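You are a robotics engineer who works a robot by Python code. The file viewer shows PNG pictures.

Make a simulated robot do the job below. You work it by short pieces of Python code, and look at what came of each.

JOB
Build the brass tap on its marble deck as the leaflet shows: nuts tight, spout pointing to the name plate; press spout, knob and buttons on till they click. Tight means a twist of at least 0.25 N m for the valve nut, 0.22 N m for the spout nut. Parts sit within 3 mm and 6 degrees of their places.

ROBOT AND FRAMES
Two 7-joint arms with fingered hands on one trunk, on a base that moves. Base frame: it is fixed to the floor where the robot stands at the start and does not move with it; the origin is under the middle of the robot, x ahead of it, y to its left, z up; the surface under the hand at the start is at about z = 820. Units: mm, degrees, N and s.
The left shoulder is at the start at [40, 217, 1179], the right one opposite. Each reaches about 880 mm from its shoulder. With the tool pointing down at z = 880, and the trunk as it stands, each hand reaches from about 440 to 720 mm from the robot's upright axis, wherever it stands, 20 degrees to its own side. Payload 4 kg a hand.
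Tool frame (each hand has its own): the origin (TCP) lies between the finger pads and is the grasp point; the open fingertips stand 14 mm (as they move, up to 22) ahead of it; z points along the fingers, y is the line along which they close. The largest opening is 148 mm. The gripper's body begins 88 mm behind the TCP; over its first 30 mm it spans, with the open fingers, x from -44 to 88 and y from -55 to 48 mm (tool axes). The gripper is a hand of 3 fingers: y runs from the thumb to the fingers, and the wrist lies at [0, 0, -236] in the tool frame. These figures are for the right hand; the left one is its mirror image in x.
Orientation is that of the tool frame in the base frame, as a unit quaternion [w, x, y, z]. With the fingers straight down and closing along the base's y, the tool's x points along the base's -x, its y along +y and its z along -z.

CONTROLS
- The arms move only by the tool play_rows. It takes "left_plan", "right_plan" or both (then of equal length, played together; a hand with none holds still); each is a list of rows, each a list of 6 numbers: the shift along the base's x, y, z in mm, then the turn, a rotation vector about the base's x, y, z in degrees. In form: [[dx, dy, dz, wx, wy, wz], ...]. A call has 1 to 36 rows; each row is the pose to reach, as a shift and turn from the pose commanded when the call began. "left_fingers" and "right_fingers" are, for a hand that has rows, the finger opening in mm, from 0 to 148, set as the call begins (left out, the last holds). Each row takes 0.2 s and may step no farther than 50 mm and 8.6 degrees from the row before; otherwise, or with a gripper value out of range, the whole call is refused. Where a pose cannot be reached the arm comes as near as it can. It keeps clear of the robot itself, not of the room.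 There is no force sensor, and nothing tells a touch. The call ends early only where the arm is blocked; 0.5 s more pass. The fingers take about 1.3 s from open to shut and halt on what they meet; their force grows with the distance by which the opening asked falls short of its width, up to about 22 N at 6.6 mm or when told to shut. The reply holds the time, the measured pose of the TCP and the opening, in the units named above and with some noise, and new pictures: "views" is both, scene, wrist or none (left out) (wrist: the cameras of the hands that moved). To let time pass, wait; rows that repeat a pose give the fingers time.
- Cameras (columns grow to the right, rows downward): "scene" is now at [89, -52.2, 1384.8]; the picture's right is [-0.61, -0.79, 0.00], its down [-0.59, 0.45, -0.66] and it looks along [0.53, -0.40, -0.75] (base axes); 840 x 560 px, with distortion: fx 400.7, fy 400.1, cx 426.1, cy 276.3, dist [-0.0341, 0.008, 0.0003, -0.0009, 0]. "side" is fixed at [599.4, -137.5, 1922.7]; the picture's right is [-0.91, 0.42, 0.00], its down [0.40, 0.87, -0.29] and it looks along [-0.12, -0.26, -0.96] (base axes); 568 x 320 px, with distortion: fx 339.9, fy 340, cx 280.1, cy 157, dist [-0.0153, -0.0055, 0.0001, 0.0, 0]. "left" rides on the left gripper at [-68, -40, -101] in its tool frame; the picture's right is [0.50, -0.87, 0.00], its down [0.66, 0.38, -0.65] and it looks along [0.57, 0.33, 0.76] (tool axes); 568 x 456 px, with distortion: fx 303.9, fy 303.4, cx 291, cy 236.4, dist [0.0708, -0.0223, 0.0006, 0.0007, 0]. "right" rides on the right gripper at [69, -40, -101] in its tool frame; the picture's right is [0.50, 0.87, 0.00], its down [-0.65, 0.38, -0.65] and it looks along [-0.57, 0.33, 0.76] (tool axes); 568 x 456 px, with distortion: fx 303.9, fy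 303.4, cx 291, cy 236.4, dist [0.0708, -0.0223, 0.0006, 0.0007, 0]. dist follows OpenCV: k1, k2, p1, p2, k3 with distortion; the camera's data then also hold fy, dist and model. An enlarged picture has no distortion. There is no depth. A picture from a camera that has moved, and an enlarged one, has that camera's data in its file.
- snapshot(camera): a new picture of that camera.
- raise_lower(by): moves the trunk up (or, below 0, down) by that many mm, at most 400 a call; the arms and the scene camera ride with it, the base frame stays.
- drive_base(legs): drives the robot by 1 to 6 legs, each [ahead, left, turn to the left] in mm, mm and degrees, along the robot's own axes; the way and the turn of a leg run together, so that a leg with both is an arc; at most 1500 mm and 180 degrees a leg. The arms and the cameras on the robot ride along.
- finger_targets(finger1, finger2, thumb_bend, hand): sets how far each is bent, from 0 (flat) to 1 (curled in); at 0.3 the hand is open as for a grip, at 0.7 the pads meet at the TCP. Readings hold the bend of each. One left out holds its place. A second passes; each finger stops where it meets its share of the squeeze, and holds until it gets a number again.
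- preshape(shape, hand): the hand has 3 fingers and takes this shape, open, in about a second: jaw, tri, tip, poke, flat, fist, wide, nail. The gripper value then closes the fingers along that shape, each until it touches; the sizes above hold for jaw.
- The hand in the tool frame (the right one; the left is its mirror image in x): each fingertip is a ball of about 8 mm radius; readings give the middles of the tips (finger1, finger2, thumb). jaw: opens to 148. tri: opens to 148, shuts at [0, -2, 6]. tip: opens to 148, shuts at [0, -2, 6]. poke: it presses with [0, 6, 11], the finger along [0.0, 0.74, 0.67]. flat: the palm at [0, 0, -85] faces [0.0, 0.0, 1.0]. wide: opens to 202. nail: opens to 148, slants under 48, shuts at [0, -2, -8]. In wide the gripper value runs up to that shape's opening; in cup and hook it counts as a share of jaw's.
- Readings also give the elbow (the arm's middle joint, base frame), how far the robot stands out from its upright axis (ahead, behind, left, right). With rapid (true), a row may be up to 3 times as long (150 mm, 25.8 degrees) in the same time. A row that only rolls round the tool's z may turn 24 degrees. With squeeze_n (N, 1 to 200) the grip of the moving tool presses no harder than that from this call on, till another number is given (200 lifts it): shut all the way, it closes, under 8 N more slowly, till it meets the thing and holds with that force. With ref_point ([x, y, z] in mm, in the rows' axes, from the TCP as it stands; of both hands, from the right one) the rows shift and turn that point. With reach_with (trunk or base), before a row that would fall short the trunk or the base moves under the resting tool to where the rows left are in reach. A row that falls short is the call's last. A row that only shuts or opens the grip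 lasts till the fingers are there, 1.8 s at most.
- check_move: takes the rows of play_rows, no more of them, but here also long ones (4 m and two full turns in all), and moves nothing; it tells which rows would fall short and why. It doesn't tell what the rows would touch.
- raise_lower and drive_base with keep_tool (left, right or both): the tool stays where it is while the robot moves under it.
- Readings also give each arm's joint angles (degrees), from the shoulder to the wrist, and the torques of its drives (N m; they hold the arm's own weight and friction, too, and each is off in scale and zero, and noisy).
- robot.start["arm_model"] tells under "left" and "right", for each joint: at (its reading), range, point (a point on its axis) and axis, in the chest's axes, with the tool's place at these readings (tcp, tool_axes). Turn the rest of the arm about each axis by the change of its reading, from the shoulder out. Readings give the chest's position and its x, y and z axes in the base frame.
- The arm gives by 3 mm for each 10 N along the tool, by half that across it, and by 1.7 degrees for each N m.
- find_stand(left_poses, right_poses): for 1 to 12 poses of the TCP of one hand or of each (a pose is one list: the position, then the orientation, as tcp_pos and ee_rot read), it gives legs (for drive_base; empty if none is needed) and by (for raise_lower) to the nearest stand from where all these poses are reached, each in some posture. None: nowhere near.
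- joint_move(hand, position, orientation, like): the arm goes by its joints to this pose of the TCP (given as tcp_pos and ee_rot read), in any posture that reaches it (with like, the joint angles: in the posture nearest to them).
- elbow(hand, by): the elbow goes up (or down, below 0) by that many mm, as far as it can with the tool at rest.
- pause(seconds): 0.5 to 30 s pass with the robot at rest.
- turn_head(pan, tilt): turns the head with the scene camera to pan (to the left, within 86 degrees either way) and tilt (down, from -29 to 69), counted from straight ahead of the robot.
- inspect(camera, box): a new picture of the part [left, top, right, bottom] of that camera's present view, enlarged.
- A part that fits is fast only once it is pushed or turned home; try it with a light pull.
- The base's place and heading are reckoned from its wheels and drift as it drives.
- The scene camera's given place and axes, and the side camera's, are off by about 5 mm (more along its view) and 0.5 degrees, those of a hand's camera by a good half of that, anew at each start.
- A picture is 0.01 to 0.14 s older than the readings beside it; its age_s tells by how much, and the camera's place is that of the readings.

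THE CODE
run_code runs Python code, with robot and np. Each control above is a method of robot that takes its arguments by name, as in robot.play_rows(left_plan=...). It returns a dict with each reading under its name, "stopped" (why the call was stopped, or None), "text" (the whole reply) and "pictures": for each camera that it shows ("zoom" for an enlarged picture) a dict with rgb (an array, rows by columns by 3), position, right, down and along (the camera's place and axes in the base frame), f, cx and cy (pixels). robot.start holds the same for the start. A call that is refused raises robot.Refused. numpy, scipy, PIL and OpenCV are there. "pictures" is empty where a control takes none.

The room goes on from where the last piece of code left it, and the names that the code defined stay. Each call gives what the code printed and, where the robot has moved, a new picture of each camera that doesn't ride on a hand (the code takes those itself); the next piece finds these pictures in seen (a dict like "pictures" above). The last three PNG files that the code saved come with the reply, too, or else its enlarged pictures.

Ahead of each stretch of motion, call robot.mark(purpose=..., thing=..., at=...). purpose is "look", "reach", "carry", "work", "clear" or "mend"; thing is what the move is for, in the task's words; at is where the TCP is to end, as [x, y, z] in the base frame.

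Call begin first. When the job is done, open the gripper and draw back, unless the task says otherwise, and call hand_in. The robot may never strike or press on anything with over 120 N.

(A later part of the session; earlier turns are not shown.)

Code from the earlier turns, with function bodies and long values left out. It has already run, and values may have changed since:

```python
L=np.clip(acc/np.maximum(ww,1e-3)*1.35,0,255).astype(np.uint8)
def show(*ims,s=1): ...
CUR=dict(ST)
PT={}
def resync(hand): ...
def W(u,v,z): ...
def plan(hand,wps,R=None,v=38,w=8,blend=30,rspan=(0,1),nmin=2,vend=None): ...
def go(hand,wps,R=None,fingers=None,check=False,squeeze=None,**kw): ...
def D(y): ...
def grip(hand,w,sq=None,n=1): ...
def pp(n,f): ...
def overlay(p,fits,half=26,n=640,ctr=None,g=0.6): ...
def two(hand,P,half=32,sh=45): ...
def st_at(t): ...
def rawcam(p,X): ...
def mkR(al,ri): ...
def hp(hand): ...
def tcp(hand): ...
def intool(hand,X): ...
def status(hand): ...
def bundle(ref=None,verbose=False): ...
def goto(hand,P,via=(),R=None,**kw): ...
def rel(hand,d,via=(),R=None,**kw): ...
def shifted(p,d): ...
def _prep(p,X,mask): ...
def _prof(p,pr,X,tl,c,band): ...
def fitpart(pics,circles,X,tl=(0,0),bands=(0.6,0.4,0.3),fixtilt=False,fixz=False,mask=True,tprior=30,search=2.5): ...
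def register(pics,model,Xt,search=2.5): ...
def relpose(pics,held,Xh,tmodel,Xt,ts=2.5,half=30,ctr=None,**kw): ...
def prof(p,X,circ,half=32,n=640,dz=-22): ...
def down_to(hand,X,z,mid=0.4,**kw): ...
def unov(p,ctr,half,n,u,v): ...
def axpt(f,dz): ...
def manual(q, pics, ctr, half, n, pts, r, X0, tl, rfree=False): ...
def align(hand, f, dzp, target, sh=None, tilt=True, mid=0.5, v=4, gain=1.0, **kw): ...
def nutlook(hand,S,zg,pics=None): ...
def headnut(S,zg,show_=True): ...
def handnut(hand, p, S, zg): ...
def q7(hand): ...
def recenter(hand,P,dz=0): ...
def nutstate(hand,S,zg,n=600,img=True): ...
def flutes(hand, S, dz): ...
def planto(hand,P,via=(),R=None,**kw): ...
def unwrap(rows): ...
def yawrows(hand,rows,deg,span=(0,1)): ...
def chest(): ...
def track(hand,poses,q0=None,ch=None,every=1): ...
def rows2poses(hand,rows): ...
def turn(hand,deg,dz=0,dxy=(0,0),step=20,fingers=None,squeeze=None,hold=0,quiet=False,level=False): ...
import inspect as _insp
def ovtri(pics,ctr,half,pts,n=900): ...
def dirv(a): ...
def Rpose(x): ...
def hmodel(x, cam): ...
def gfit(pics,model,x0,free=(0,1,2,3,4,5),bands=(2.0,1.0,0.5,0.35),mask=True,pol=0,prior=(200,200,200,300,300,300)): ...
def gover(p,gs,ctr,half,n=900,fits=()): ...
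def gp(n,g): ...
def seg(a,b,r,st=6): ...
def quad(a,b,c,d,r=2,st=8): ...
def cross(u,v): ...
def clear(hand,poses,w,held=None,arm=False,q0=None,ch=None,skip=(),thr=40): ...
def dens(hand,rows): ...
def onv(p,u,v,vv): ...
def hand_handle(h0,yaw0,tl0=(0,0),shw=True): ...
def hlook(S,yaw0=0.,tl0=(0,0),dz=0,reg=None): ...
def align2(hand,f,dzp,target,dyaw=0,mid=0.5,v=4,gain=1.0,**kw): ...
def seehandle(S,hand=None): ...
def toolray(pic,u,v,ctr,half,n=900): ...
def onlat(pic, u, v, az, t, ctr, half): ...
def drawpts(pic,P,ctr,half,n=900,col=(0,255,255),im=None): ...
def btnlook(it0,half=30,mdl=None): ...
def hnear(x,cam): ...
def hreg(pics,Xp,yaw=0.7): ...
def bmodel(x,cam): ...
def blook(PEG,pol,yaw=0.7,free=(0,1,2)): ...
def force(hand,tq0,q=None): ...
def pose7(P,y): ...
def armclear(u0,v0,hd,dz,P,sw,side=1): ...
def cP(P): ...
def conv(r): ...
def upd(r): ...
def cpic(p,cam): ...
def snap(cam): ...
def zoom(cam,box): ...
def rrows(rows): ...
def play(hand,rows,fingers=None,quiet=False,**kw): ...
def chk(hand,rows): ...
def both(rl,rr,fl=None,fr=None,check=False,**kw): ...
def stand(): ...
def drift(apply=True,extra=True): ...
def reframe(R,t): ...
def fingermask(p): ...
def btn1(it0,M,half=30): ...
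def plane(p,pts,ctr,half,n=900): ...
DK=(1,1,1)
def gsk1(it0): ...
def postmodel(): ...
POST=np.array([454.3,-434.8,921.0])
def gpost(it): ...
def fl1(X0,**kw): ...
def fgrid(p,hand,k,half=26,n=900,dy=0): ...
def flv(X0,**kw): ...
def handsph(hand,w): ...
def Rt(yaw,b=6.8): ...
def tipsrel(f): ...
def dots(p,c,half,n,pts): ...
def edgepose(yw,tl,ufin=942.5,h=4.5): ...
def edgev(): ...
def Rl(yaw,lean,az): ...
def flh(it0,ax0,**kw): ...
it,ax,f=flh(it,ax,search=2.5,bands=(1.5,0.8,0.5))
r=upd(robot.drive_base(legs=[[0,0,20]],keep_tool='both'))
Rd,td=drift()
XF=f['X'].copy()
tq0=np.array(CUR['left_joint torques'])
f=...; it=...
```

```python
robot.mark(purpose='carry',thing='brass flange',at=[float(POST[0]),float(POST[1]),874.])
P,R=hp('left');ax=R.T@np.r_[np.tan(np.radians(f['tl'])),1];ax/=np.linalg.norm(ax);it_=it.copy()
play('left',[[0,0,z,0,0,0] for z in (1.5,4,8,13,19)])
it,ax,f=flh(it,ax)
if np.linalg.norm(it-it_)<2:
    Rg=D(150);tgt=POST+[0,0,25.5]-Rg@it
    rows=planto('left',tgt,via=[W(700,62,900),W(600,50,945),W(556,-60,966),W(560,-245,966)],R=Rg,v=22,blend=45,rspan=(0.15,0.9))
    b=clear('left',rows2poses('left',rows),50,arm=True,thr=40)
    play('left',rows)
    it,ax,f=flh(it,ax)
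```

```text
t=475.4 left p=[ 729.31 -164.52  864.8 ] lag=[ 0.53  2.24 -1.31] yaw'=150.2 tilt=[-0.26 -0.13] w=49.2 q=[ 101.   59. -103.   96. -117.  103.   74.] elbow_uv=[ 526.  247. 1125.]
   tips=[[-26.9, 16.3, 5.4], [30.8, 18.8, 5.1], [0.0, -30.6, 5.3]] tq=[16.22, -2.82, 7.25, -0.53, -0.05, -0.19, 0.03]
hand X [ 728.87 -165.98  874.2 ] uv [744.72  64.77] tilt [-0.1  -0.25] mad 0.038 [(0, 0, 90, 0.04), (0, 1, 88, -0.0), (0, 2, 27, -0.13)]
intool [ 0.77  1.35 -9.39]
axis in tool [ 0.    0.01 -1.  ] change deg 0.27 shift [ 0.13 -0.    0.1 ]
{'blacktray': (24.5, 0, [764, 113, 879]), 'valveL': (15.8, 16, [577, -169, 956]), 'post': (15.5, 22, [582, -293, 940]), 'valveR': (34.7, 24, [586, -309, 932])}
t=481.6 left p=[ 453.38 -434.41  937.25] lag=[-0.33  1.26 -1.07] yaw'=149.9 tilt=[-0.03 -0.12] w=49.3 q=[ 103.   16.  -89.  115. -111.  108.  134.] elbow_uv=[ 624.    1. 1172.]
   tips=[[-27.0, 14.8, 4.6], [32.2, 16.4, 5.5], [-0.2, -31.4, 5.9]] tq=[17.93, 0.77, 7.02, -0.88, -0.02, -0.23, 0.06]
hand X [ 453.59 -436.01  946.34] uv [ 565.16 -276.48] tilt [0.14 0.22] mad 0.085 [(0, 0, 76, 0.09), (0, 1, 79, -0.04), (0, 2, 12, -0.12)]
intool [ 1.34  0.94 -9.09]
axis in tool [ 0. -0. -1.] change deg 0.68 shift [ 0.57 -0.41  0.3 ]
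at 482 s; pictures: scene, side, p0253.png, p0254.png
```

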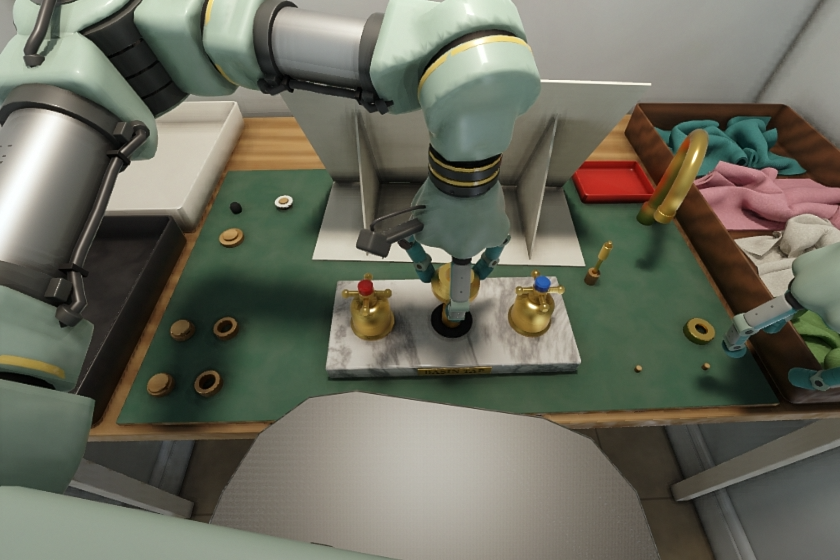

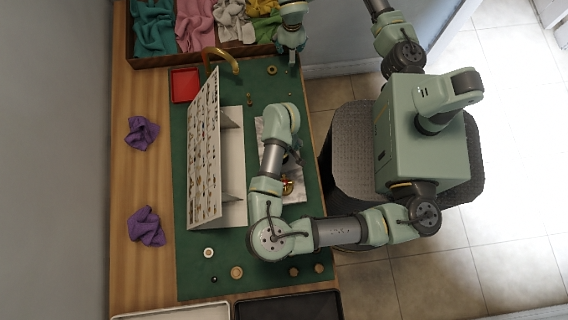

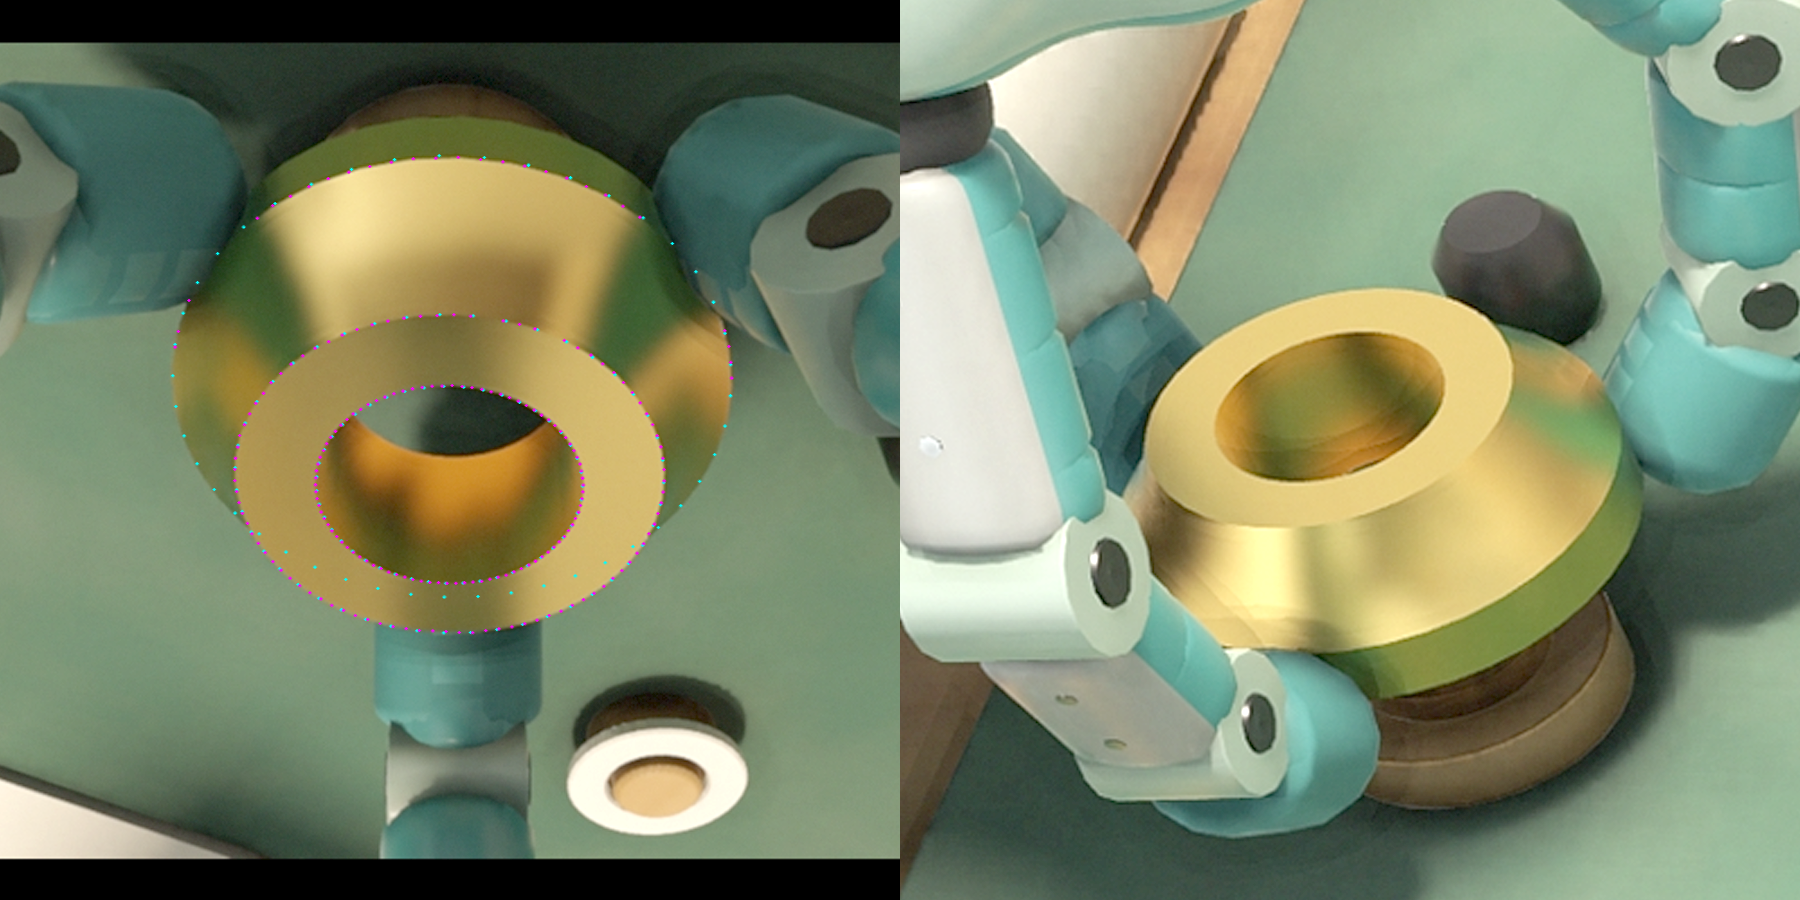

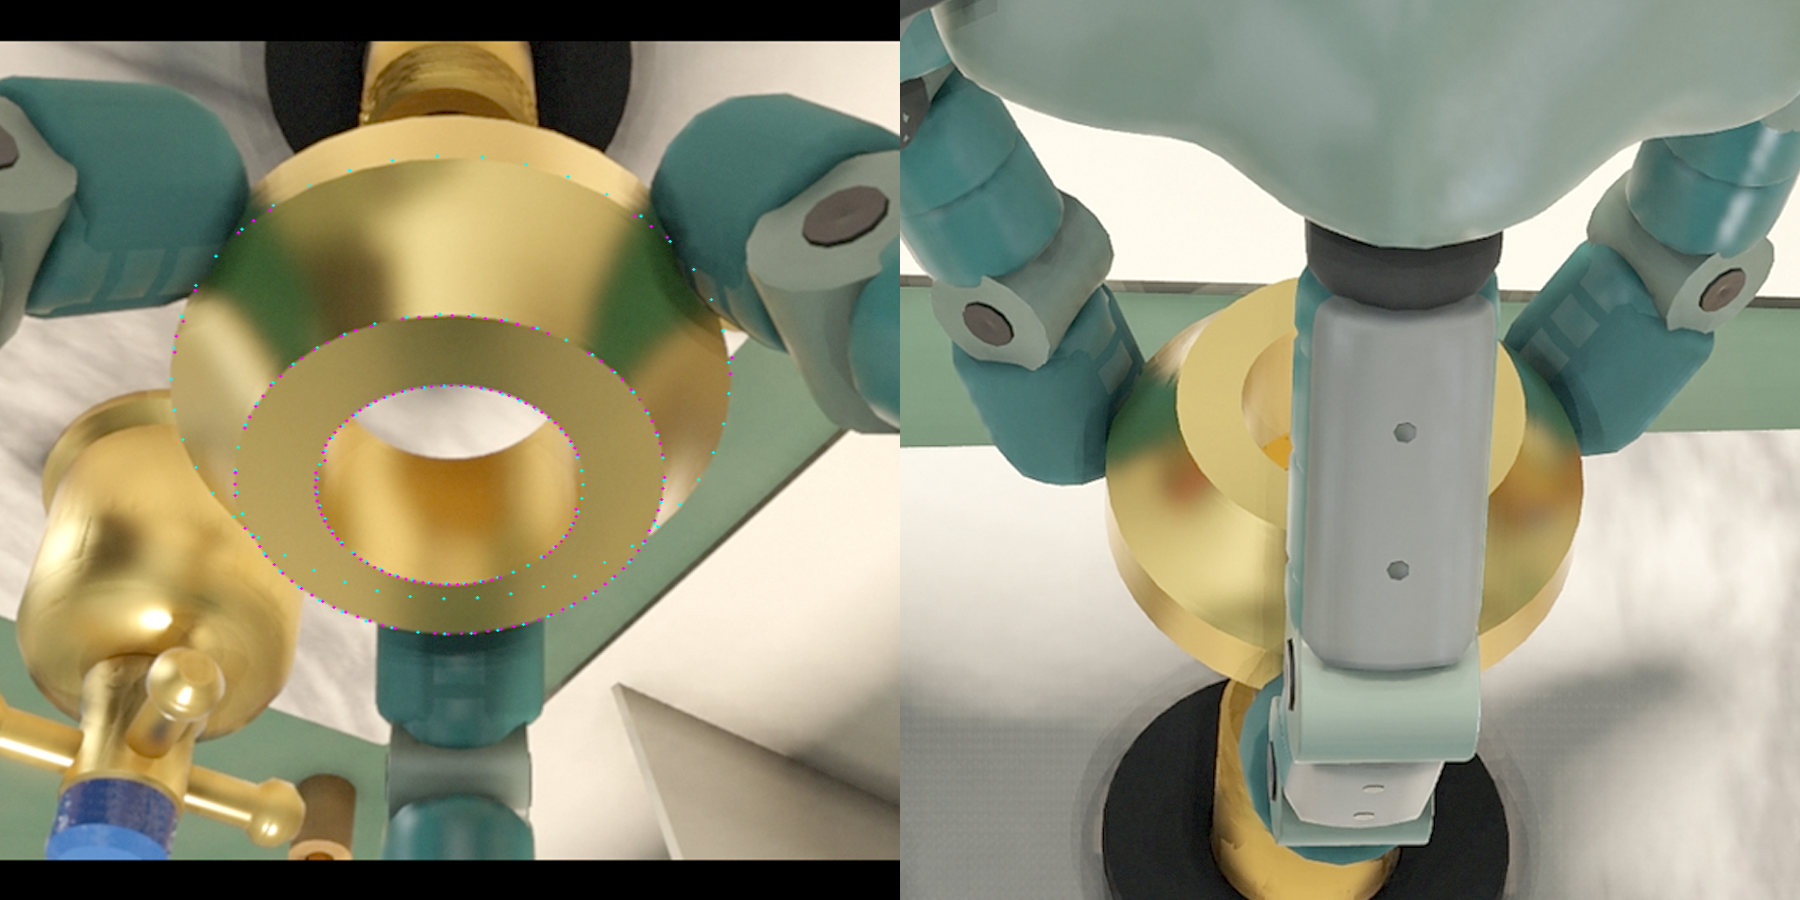

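```python
rel('left',[0.7,1.0,-35.5],via=[[0.7,1.0,-5]],v=9,blend=4)
def fpost(it,ax):
    P,R=hp('left');X0=P+R@it;c=np.r_[POST[:2],(X0[2]+921)/2-3]
    pics,raw=two('left',c,half=50,sh=55)
    f=fitpart([pics[0]],[(12.5,0,(0,110),0),(20.05,0,'all',0),(28.1,-12.5,(0,50),0),(28.1,-20,(0,40),0)],X0,search=1.5);pp('flange',f)
    g=fitpart([pics[0]],[(6.5,0,'all',0)],POST,fixtilt=True,fixz=True,search=2.5);pp('post',g)
    f2=fitpart([pics[1]],[(20.05,0,(-90,70),0),(28.1,-20,(-50,30),0),(28.1,-20,(60,20),0)],f['X'],tl=f['tl'],fixtilt=True,fixz=True,search=2.5);g2=fitpart([pics[1]],[(8,-1.5,(-120,50),0)],POST,fixtilt=True,fixz=True,search=2.5)
    print('post-flange bottom: hand',(g['X']-axpt(f,-20)).round(2),'scene',(g2['X']-axpt(f2,-20)).round(2),[round(x['mad'],2) for x in (f,f2,g,g2)])
    show(np.hstack([overlay(pics[0],[f,g],ctr=c,half=36,n=900),overlay(pics[1],[f2,g2],ctr=c,half=40,n=900)]));return f,g,f2,g2,pics
f,g,f2,g2,pics=fpost(it,ax)
```

```text
t=483.4 left p=[ 455.16 -433.15  903.13] lag=[ 0.47  1.96 -0.27] yaw'=149.7 tilt=[0.09 0.  ] w=49.6 q=[ 100.   16.  -91.  117. -115.  105.  136.] elbow_uv=[ 626.    3. 1149.]
   tips=[[-28.6, 14.8, 5.8], [32.2, 16.4, 5.5], [-0.2, -31.4, 5.9]] tq=[17.54, 0.15, 6.88, -0.73, -0.13, -0.31, 0.08]
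flange X [ 455.29 -434.38  912.48] uv [ 566.29 -274.4 ] tilt [ 0.25 -0.67] mad 0.048 [(0, 0, 44, 0.05), (0, 1, 80, -0.03), (0, 2, 14, -0.39), (0, 3, 20, 0.01)]
post X [ 452.78 -435.14  921.  ] uv [ 564.13 -275.9 ] tilt [0. 0.] mad 0.073 [(0, 0, 77, 0.04)]
post-flange bottom: hand [-2.43 -1.   28.52] scene [-3.93  1.05 28.52] [0.05, 0.09, 0.07, 0.11]
at 483 s; pictures: scene, side, p0255.png
```

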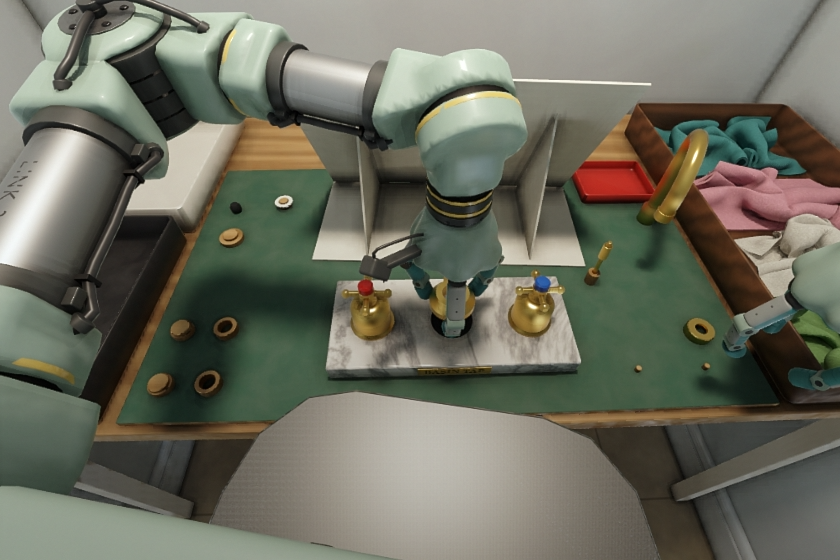

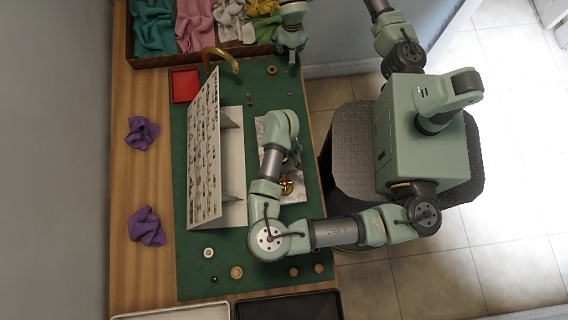

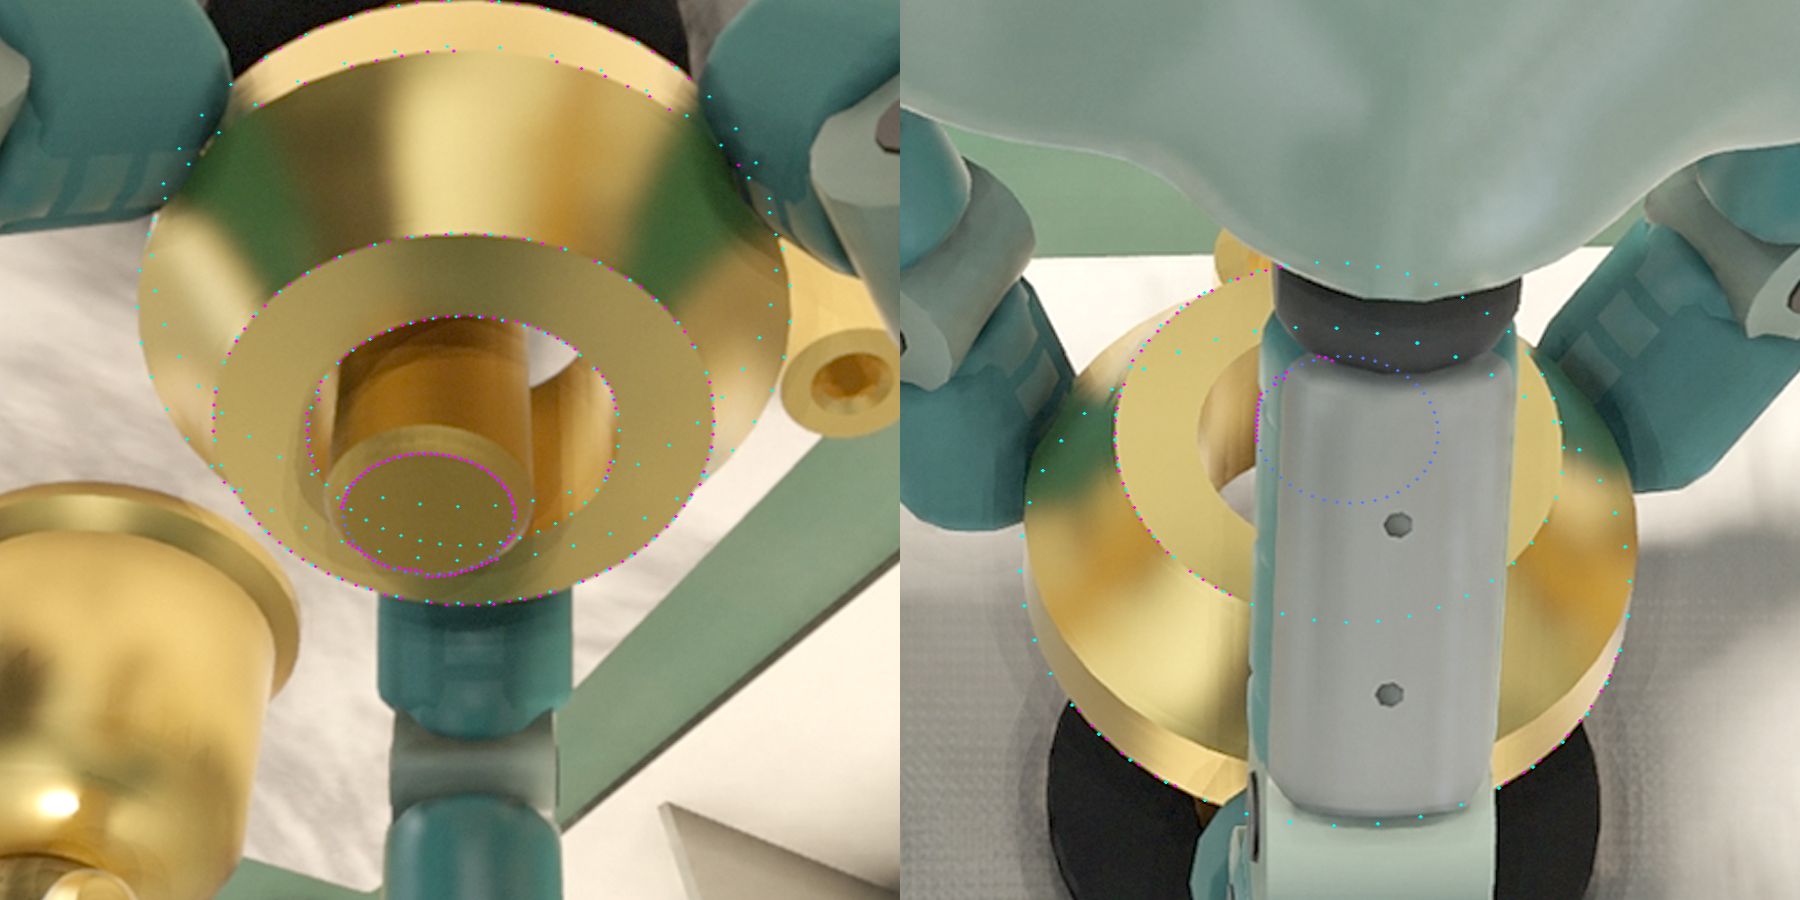

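```python
g3=fitpart([pics[1]],[(26.9,0,(-75,25),DK),(26.9,0,(85,25),DK)],np.r_[POST[:2],855.5],fixtilt=True,fixz=True,search=2.5);pp('gasket',g3);print('scene gasket-flange',g3['X']-axpt(f2,-20))
rel('left',[-2.5,-0.9,-2.6],via=[[-2.5,-0.9,-1.5]],v=1.5,blend=1)
f,g,f2,g2,pics=fpost(it,ax)
g3=fitpart([pics[1]],[(26.9,0,(-75,25),DK),(26.9,0,(85,25),DK)],np.r_[POST[:2],855.5],fixtilt=True,fixz=True,search=2.5);print('scene gasket-flange',g3['X']-axpt(f2,-20))
```

```text
gasket X [ 454.09 -435.48  855.5 ] uv [ 565.47 -275.82] tilt [0. 0.] mad 0.033 [(0, 0, 13, 0.03), (0, 1, 12, 0.02)]
scene gasket-flange [ -2.54  -0.97 -36.98]
t=484.6 left p=[ 453.22 -433.47  899.17] lag=[ 0.37  1.56 -0.67] yaw'=149.9 tilt=[ 0.06 -0.04] w=49.6 q=[  99.   16.  -91.  117. -115.  105.  137.] elbow_uv=[ 628.   -1. 1146.]
   tips=[[-28.6, 14.8, 5.8], [32.2, 16.4, 5.5], [-0.2, -31.4, 5.9]] tq=[17.68, 0.22, 7.0, -0.61, -0.11, -0.31, 0.1]
flange X [ 453.35 -434.68  908.54] uv [ 564.52 -275.28] tilt [ 0.26 -0.71] mad 0.032 [(0, 0, 46, 0.04), (0, 1, 80, -0.03), (0, 2, 13, -0.39), (0, 3, 20, 0.01)]
post X [ 452.99 -433.4   921.  ] uv [ 563.79 -274.18] tilt [0. 0.] mad 0.032 [(0, 0, 72, 0.03)]
post-flange bottom: hand [-0.27  1.03 32.46] scene [ 0.3  -1.04 32.46] [0.03, 0.05, 0.03, 0.05]
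scene gasket-flange [ -0.77   0.56 -33.04]
at 485 s; pictures: scene, side, p0256.png
```

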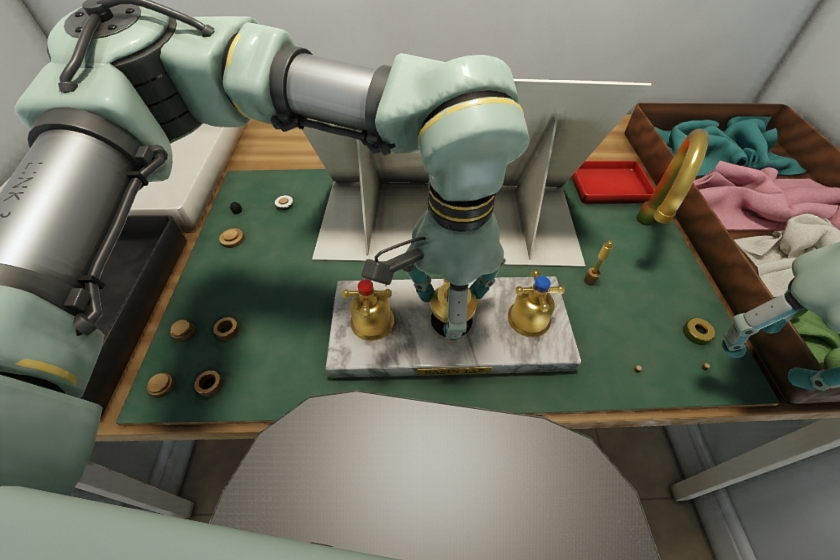

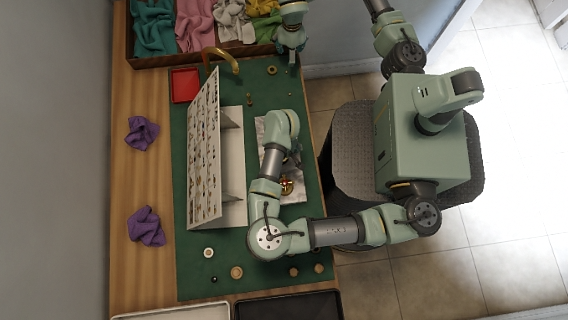

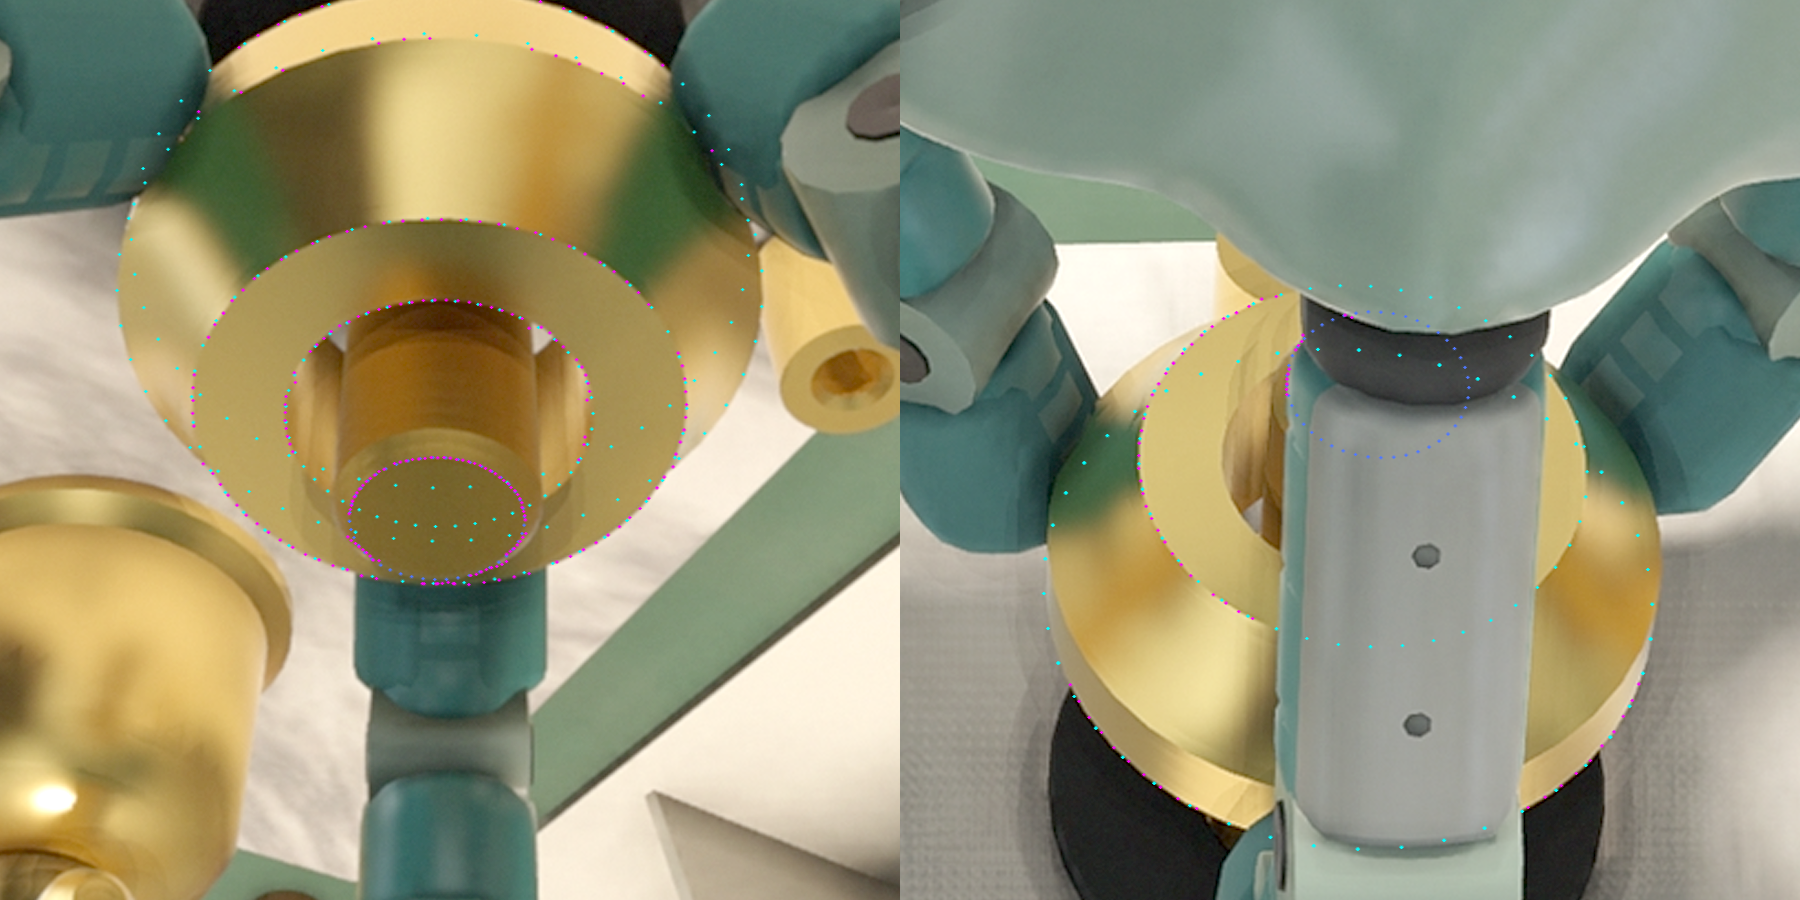

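```python
tq0=np.array(CUR['left_joint torques'])
play('left',[[-0.4,0.5,-z,0,0,0] for z in (0.5,1.8,3.5,5.5,8)])
F=force('left',tq0);print('F',F);P,R=hp('left');it2,f_,a=fl1(P+R@it,search=2)
if F[2]<3 and abs(it2[2]-it[2])<1.5:
    dz=tcp('left')[2]-873.2
    play('left',[[0,0,-dz*k,0,0,0] for k in (0.15,0.38,0.62,0.85,1)]);print('F',force('left',tq0))
    it,ax,f=flh(it,ax)
```

```text
t=486.1 left p=[ 452.79 -433.04  892.31] lag=[ 0.67  1.06 -0.87] yaw'=149.8 tilt=[-0.03 -0.01] w=48.6 q=[  98.   16.  -92.  117. -116.  105.  138.] elbow_uv=[ 629.   -2. 1138.]
   tips=[[-25.9, 13.7, 4.6], [30.1, 16.1, 4.7], [0.4, -28.2, 4.8]] tq=[17.36, 0.34, 6.92, -0.24, 0.11, -0.11, 0.09]
F [ 0.43 -1.   -0.13]
hand X [ 452.86 -433.72  901.26] uv [ 563.77 -274.52] tilt [ 0.07 -0.14] mad 0.040 [(0, 0, 68, 0.04), (0, 1, 74, -0.01), (0, 2, 7, -0.01)]
intool [ 0.55  0.41 -8.95]
t=487.7 left p=[ 452.55 -433.45  873.18] lag=[-0.33  0.56 -0.46] yaw'=149.8 tilt=[ 0.01 -0.13] w=47.9 q=[  96.   16.  -93.  117. -118.  104.  138.] elbow_uv=[ 631.    1. 1128.]
   tips=[[-25.9, 13.7, 4.6], [30.1, 16.1, 4.7], [0.4, -28.2, 4.8]] tq=[17.49, -0.09, 6.98, -0.07, 0.08, -0.22, 0.03]
F [ 0.71 -0.48 -0.04]
hand X [ 452.15 -434.37  881.89] uv [ 563.29 -275.36] tilt [-0.72 -0.13] mad 0.045 [(0, 0, 37, 0.08), (0, 1, 71, -0.0), (0, 2, 13, 0.05)]
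intool [ 0.43  0.93 -8.7 ]
axis in tool [-0.01  0.01 -1.  ] change deg 0.90 shift [-0.91 -0.01  0.39]
at 488 s; pictures: scene, side, p0257.png
```

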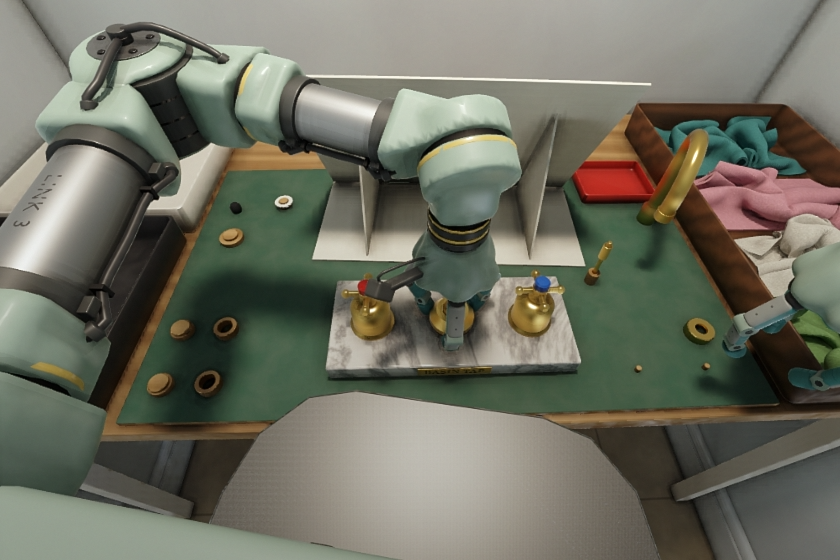

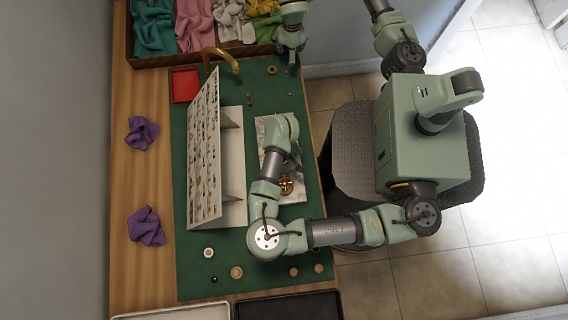

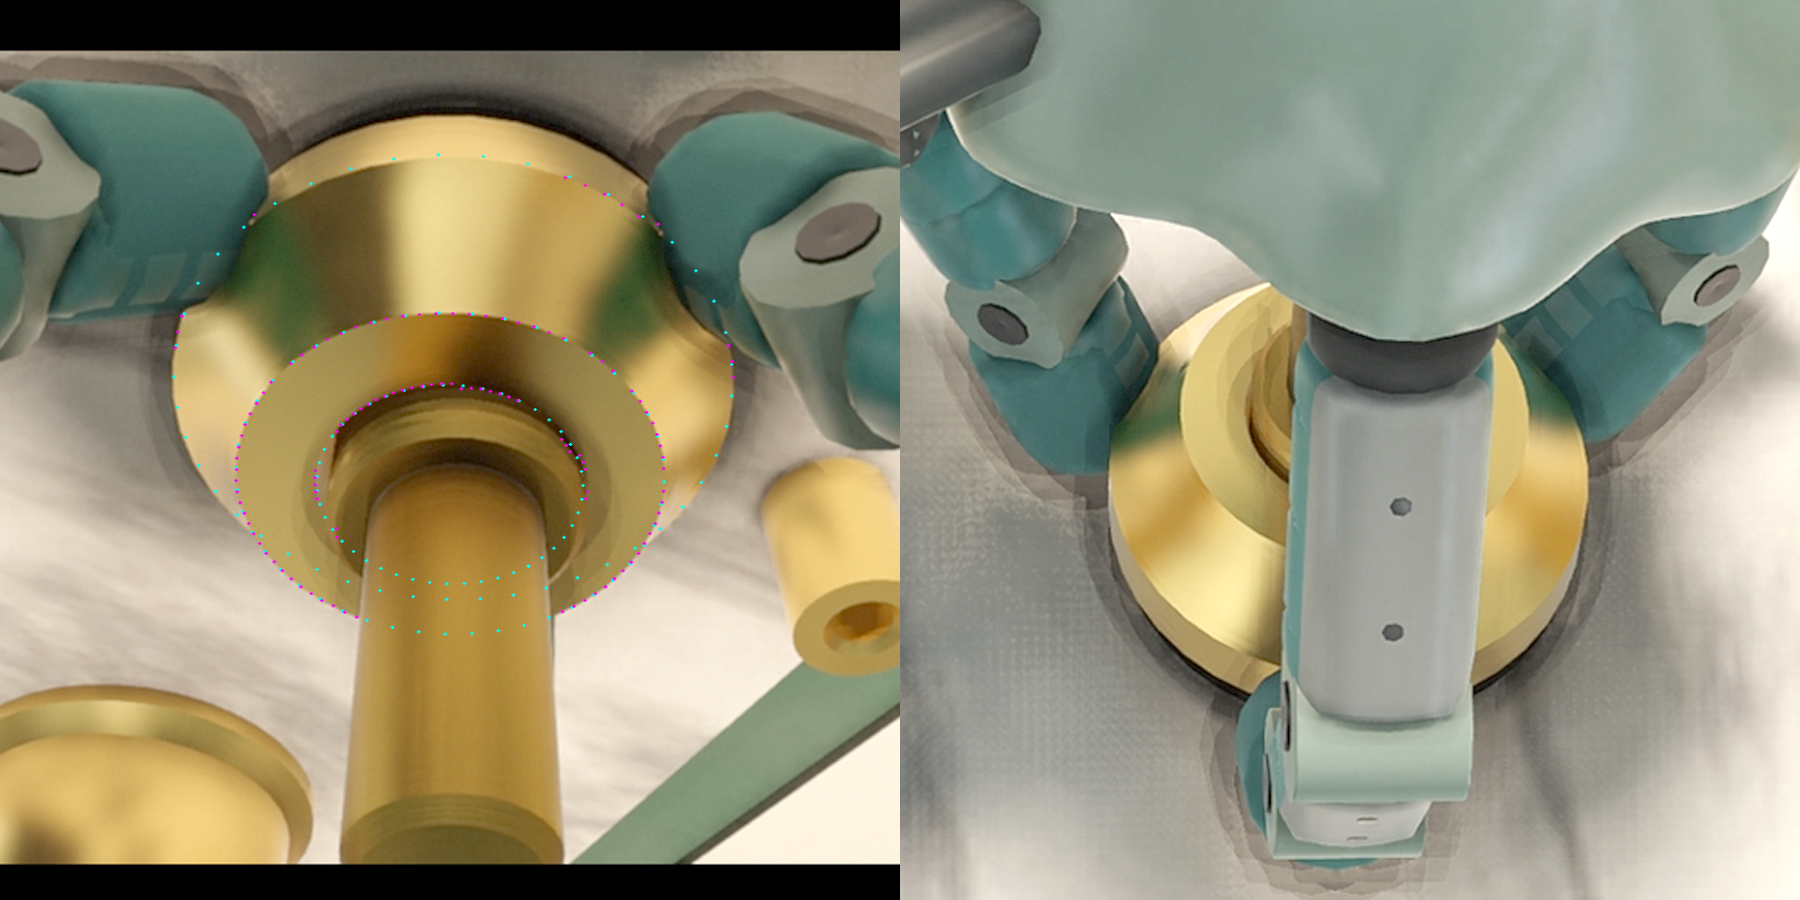

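```python
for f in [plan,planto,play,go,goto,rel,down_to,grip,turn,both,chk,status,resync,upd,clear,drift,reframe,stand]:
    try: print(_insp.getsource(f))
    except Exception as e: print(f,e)
status()
```

```text
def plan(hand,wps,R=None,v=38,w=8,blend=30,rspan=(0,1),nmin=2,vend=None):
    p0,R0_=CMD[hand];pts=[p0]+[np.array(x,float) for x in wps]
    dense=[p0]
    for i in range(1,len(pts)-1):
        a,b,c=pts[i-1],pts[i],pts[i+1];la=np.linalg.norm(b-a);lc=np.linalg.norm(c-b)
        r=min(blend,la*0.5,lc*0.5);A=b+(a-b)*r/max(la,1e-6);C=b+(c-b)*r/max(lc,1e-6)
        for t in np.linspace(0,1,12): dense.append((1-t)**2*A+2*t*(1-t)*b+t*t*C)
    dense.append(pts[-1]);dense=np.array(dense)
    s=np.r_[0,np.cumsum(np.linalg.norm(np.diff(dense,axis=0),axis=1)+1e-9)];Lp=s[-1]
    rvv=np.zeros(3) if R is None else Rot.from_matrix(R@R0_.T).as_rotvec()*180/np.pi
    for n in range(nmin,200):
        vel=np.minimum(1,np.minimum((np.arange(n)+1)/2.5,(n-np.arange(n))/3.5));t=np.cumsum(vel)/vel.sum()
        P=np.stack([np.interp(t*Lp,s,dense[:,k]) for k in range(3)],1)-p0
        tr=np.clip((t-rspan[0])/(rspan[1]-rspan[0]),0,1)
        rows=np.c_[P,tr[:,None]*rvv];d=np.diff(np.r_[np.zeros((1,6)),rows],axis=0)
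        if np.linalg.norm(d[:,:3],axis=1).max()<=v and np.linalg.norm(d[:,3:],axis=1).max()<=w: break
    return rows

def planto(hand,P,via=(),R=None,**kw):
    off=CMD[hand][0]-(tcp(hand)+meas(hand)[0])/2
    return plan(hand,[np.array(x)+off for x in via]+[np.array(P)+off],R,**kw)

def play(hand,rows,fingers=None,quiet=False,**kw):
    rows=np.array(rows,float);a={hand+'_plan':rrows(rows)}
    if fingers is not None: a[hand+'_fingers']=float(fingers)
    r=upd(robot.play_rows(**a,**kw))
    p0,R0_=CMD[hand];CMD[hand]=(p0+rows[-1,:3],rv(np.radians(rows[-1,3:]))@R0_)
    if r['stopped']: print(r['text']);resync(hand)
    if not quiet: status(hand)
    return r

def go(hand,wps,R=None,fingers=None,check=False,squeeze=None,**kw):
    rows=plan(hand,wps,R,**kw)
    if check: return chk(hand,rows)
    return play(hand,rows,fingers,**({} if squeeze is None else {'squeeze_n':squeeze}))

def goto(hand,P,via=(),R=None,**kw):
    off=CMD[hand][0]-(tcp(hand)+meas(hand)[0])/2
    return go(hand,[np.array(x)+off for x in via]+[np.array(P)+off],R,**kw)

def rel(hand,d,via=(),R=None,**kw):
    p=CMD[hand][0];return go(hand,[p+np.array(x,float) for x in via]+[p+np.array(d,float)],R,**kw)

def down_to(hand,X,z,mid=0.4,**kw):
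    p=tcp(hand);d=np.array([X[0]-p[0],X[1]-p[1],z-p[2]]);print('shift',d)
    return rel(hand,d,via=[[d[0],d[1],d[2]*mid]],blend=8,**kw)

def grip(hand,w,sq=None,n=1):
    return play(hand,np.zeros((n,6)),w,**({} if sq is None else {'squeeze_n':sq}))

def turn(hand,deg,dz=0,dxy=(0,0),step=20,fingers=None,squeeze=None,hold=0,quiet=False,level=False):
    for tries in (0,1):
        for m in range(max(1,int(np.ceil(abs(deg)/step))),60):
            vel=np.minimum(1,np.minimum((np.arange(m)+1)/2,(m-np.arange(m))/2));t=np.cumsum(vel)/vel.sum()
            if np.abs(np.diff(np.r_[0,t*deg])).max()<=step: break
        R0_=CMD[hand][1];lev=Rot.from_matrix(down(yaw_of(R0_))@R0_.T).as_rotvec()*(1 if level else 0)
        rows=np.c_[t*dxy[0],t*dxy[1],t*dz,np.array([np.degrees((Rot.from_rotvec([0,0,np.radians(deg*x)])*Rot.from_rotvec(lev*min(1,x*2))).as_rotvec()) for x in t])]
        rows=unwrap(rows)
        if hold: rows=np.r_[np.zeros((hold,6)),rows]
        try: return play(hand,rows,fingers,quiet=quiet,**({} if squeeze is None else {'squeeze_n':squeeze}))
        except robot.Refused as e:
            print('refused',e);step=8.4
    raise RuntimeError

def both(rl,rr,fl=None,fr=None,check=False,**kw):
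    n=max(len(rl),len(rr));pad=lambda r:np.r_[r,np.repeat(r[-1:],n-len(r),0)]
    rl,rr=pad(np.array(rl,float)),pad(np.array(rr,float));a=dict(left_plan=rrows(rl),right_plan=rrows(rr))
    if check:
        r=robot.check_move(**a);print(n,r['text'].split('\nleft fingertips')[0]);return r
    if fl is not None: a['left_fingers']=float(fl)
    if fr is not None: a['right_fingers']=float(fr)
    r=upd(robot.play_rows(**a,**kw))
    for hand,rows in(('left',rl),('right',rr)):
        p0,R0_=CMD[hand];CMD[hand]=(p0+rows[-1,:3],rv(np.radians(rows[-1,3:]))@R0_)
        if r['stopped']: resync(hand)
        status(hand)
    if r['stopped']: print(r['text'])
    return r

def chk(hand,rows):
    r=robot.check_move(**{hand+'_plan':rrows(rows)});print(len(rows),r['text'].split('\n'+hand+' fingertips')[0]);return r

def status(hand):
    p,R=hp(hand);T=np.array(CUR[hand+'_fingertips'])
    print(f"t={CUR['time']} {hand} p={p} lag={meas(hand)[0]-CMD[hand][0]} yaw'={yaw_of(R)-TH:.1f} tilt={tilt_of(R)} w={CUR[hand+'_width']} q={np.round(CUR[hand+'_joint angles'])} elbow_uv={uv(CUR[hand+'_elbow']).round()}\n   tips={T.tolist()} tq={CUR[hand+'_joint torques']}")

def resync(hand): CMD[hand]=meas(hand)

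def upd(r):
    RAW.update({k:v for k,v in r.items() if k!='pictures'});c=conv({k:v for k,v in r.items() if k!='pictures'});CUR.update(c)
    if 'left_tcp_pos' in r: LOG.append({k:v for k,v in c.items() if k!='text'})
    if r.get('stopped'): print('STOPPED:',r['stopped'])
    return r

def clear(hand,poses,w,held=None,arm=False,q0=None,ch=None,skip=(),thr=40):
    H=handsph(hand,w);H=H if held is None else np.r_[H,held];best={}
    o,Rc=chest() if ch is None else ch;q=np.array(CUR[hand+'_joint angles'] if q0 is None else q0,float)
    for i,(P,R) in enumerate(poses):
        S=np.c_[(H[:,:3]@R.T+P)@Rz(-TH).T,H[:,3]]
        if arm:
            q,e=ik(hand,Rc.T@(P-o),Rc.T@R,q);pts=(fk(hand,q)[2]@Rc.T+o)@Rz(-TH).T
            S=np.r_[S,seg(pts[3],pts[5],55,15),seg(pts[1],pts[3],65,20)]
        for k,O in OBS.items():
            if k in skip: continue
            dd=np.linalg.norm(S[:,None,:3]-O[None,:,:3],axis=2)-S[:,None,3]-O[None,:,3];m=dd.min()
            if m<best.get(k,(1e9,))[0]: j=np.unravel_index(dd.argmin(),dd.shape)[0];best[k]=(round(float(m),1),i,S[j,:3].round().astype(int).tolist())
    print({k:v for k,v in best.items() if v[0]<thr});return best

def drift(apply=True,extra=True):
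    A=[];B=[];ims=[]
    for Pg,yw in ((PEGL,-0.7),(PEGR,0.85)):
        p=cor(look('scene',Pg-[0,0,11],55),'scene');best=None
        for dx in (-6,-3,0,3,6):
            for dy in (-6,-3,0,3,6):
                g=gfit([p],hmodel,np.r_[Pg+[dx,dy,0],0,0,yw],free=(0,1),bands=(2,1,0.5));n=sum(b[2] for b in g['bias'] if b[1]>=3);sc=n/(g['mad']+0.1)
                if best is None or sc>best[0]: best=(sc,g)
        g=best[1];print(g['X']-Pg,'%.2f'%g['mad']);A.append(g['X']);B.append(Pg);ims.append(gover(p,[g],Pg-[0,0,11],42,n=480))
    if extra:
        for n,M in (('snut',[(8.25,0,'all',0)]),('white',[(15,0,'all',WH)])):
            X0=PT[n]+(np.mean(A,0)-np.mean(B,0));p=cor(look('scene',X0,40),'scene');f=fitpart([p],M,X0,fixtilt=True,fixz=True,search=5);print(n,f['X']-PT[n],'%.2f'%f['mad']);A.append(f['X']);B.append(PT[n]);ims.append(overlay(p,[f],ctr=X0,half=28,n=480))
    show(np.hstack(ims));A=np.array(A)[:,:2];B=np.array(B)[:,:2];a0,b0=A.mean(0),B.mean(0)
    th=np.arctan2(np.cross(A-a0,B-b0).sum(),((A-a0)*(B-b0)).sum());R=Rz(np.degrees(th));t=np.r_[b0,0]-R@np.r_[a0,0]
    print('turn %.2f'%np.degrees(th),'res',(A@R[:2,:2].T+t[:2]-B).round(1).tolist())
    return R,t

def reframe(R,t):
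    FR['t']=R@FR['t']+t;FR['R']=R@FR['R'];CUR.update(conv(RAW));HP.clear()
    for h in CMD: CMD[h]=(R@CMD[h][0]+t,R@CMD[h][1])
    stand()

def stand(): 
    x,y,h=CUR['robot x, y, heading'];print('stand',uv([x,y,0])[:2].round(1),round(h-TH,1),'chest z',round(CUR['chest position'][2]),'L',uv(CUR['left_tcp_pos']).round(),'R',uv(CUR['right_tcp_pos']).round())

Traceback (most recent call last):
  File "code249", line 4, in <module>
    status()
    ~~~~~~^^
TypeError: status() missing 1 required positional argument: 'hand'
at 488 s; pictures: none, as the robot has not moved
```

```python
print({k:np.round(v,1).tolist() for k,v in PT.items()})
status('left');status('right')
```

```text
{'bellL': [469.9, -207.1, 872.6], 'bellR': [364.6, -629.5, 872.6], 'cartA': [552.9, -152.0, 881.0], 'cartB': [478.1, -128.8, 881.0], 'deckBL': [567.1, -309.3, 853.1], 'deckBR': [474.3, -604.0, 853.1], 'deckFL': [439.3, -269.3, 853.1], 'deckFR': [346.4, -563.6, 853.1], 'flange': [837.7, -270.3, 847.0], 'gasket': [728.1, -165.7, 839.6], 'guide': [504.1, -451.4, 874.6], 'handA': [636.8, -124.5, 852.4], 'handB': [605.1, -204.5, 852.4], 'knob': [797.0, -176.5, 842.5], 'nutL': [714.9, -235.4, 844.2], 'nutR': [296.9, -688.6, 844.2], 'peg1': [321.9, -640.3, 833.1], 'peg2': [294.8, -726.1, 833.0], 'post': [454.2, -435.6, 920.0], 'red': [540.2, -69.0, 834.4], 'ringA': [570.6, -94.6, 838.4], 'ringB': [496.5, -71.1, 838.4], 'rod': [465.9, -664.8, 911.2], 'seatL': [485.2, -339.1, 881.2], 'seatR': [423.7, -532.6, 881.3], 'snut': [339.1, -753.6, 838.8], 'standL': [641.6, -281.2, 829.5], 'standR': [491.8, -673.2, 829.5], 'white': [783.2, -256.4, 839.0], 'blue': [805.6, -491.0, 835.0]}
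t=487.7 left p=[ 452.55 -433.45  873.18] lag=[-0.33  0.56 -0.46] yaw'=149.8 tilt=[ 0.01 -0.13] w=47.9 q=[  96.   16.  -93.  117. -118.  104.  138.] elbow_uv=[ 631.    1. 1128.]
   tips=[[-25.9, 13.7, 4.6], [30.1, 16.1, 4.7], [0.4, -28.2, 4.8]] tq=[17.49, -0.09, 6.98, -0.07, 0.08, -0.22, 0.03]
t=487.7 right p=[ 270.01 -743.13  911.88] lag=[ 0.1 -1.1  0.6] yaw'=56.4 tilt=[0.22 0.23] w=52.5 q=[  99.   73.  -88.  127. -122.  119.   37.] elbow_uv=[ 260. -792. 1112.]
   tips=[[29.9, 17.7, 5.9], [-31.7, 16.0, 6.5], [0.0, -34.9, 6.3]] tq=[14.32, -1.81, 5.14, -0.98, -0.04, -0.03, -0.04]
at 488 s; pictures: none, as the robot has not moved
```

```python
print(type(L), getattr(L,'shape',None) if not isinstance(L,dict) else L['rgb'].shape)
im=L if not isinstance(L,dict) else L['rgb']
from PIL import Image
Image.fromarray(np.array(im)).save('leaf.png')
```

```text
<class 'numpy.ndarray'> (1500, 2400, 3)
at 488 s; pictures: none, as the robot has not moved
```

```python
Image.fromarray(L).resize((1920,1200)).save('leaf.png')
```

```text
at 488 s; pictures: leaf.png
```

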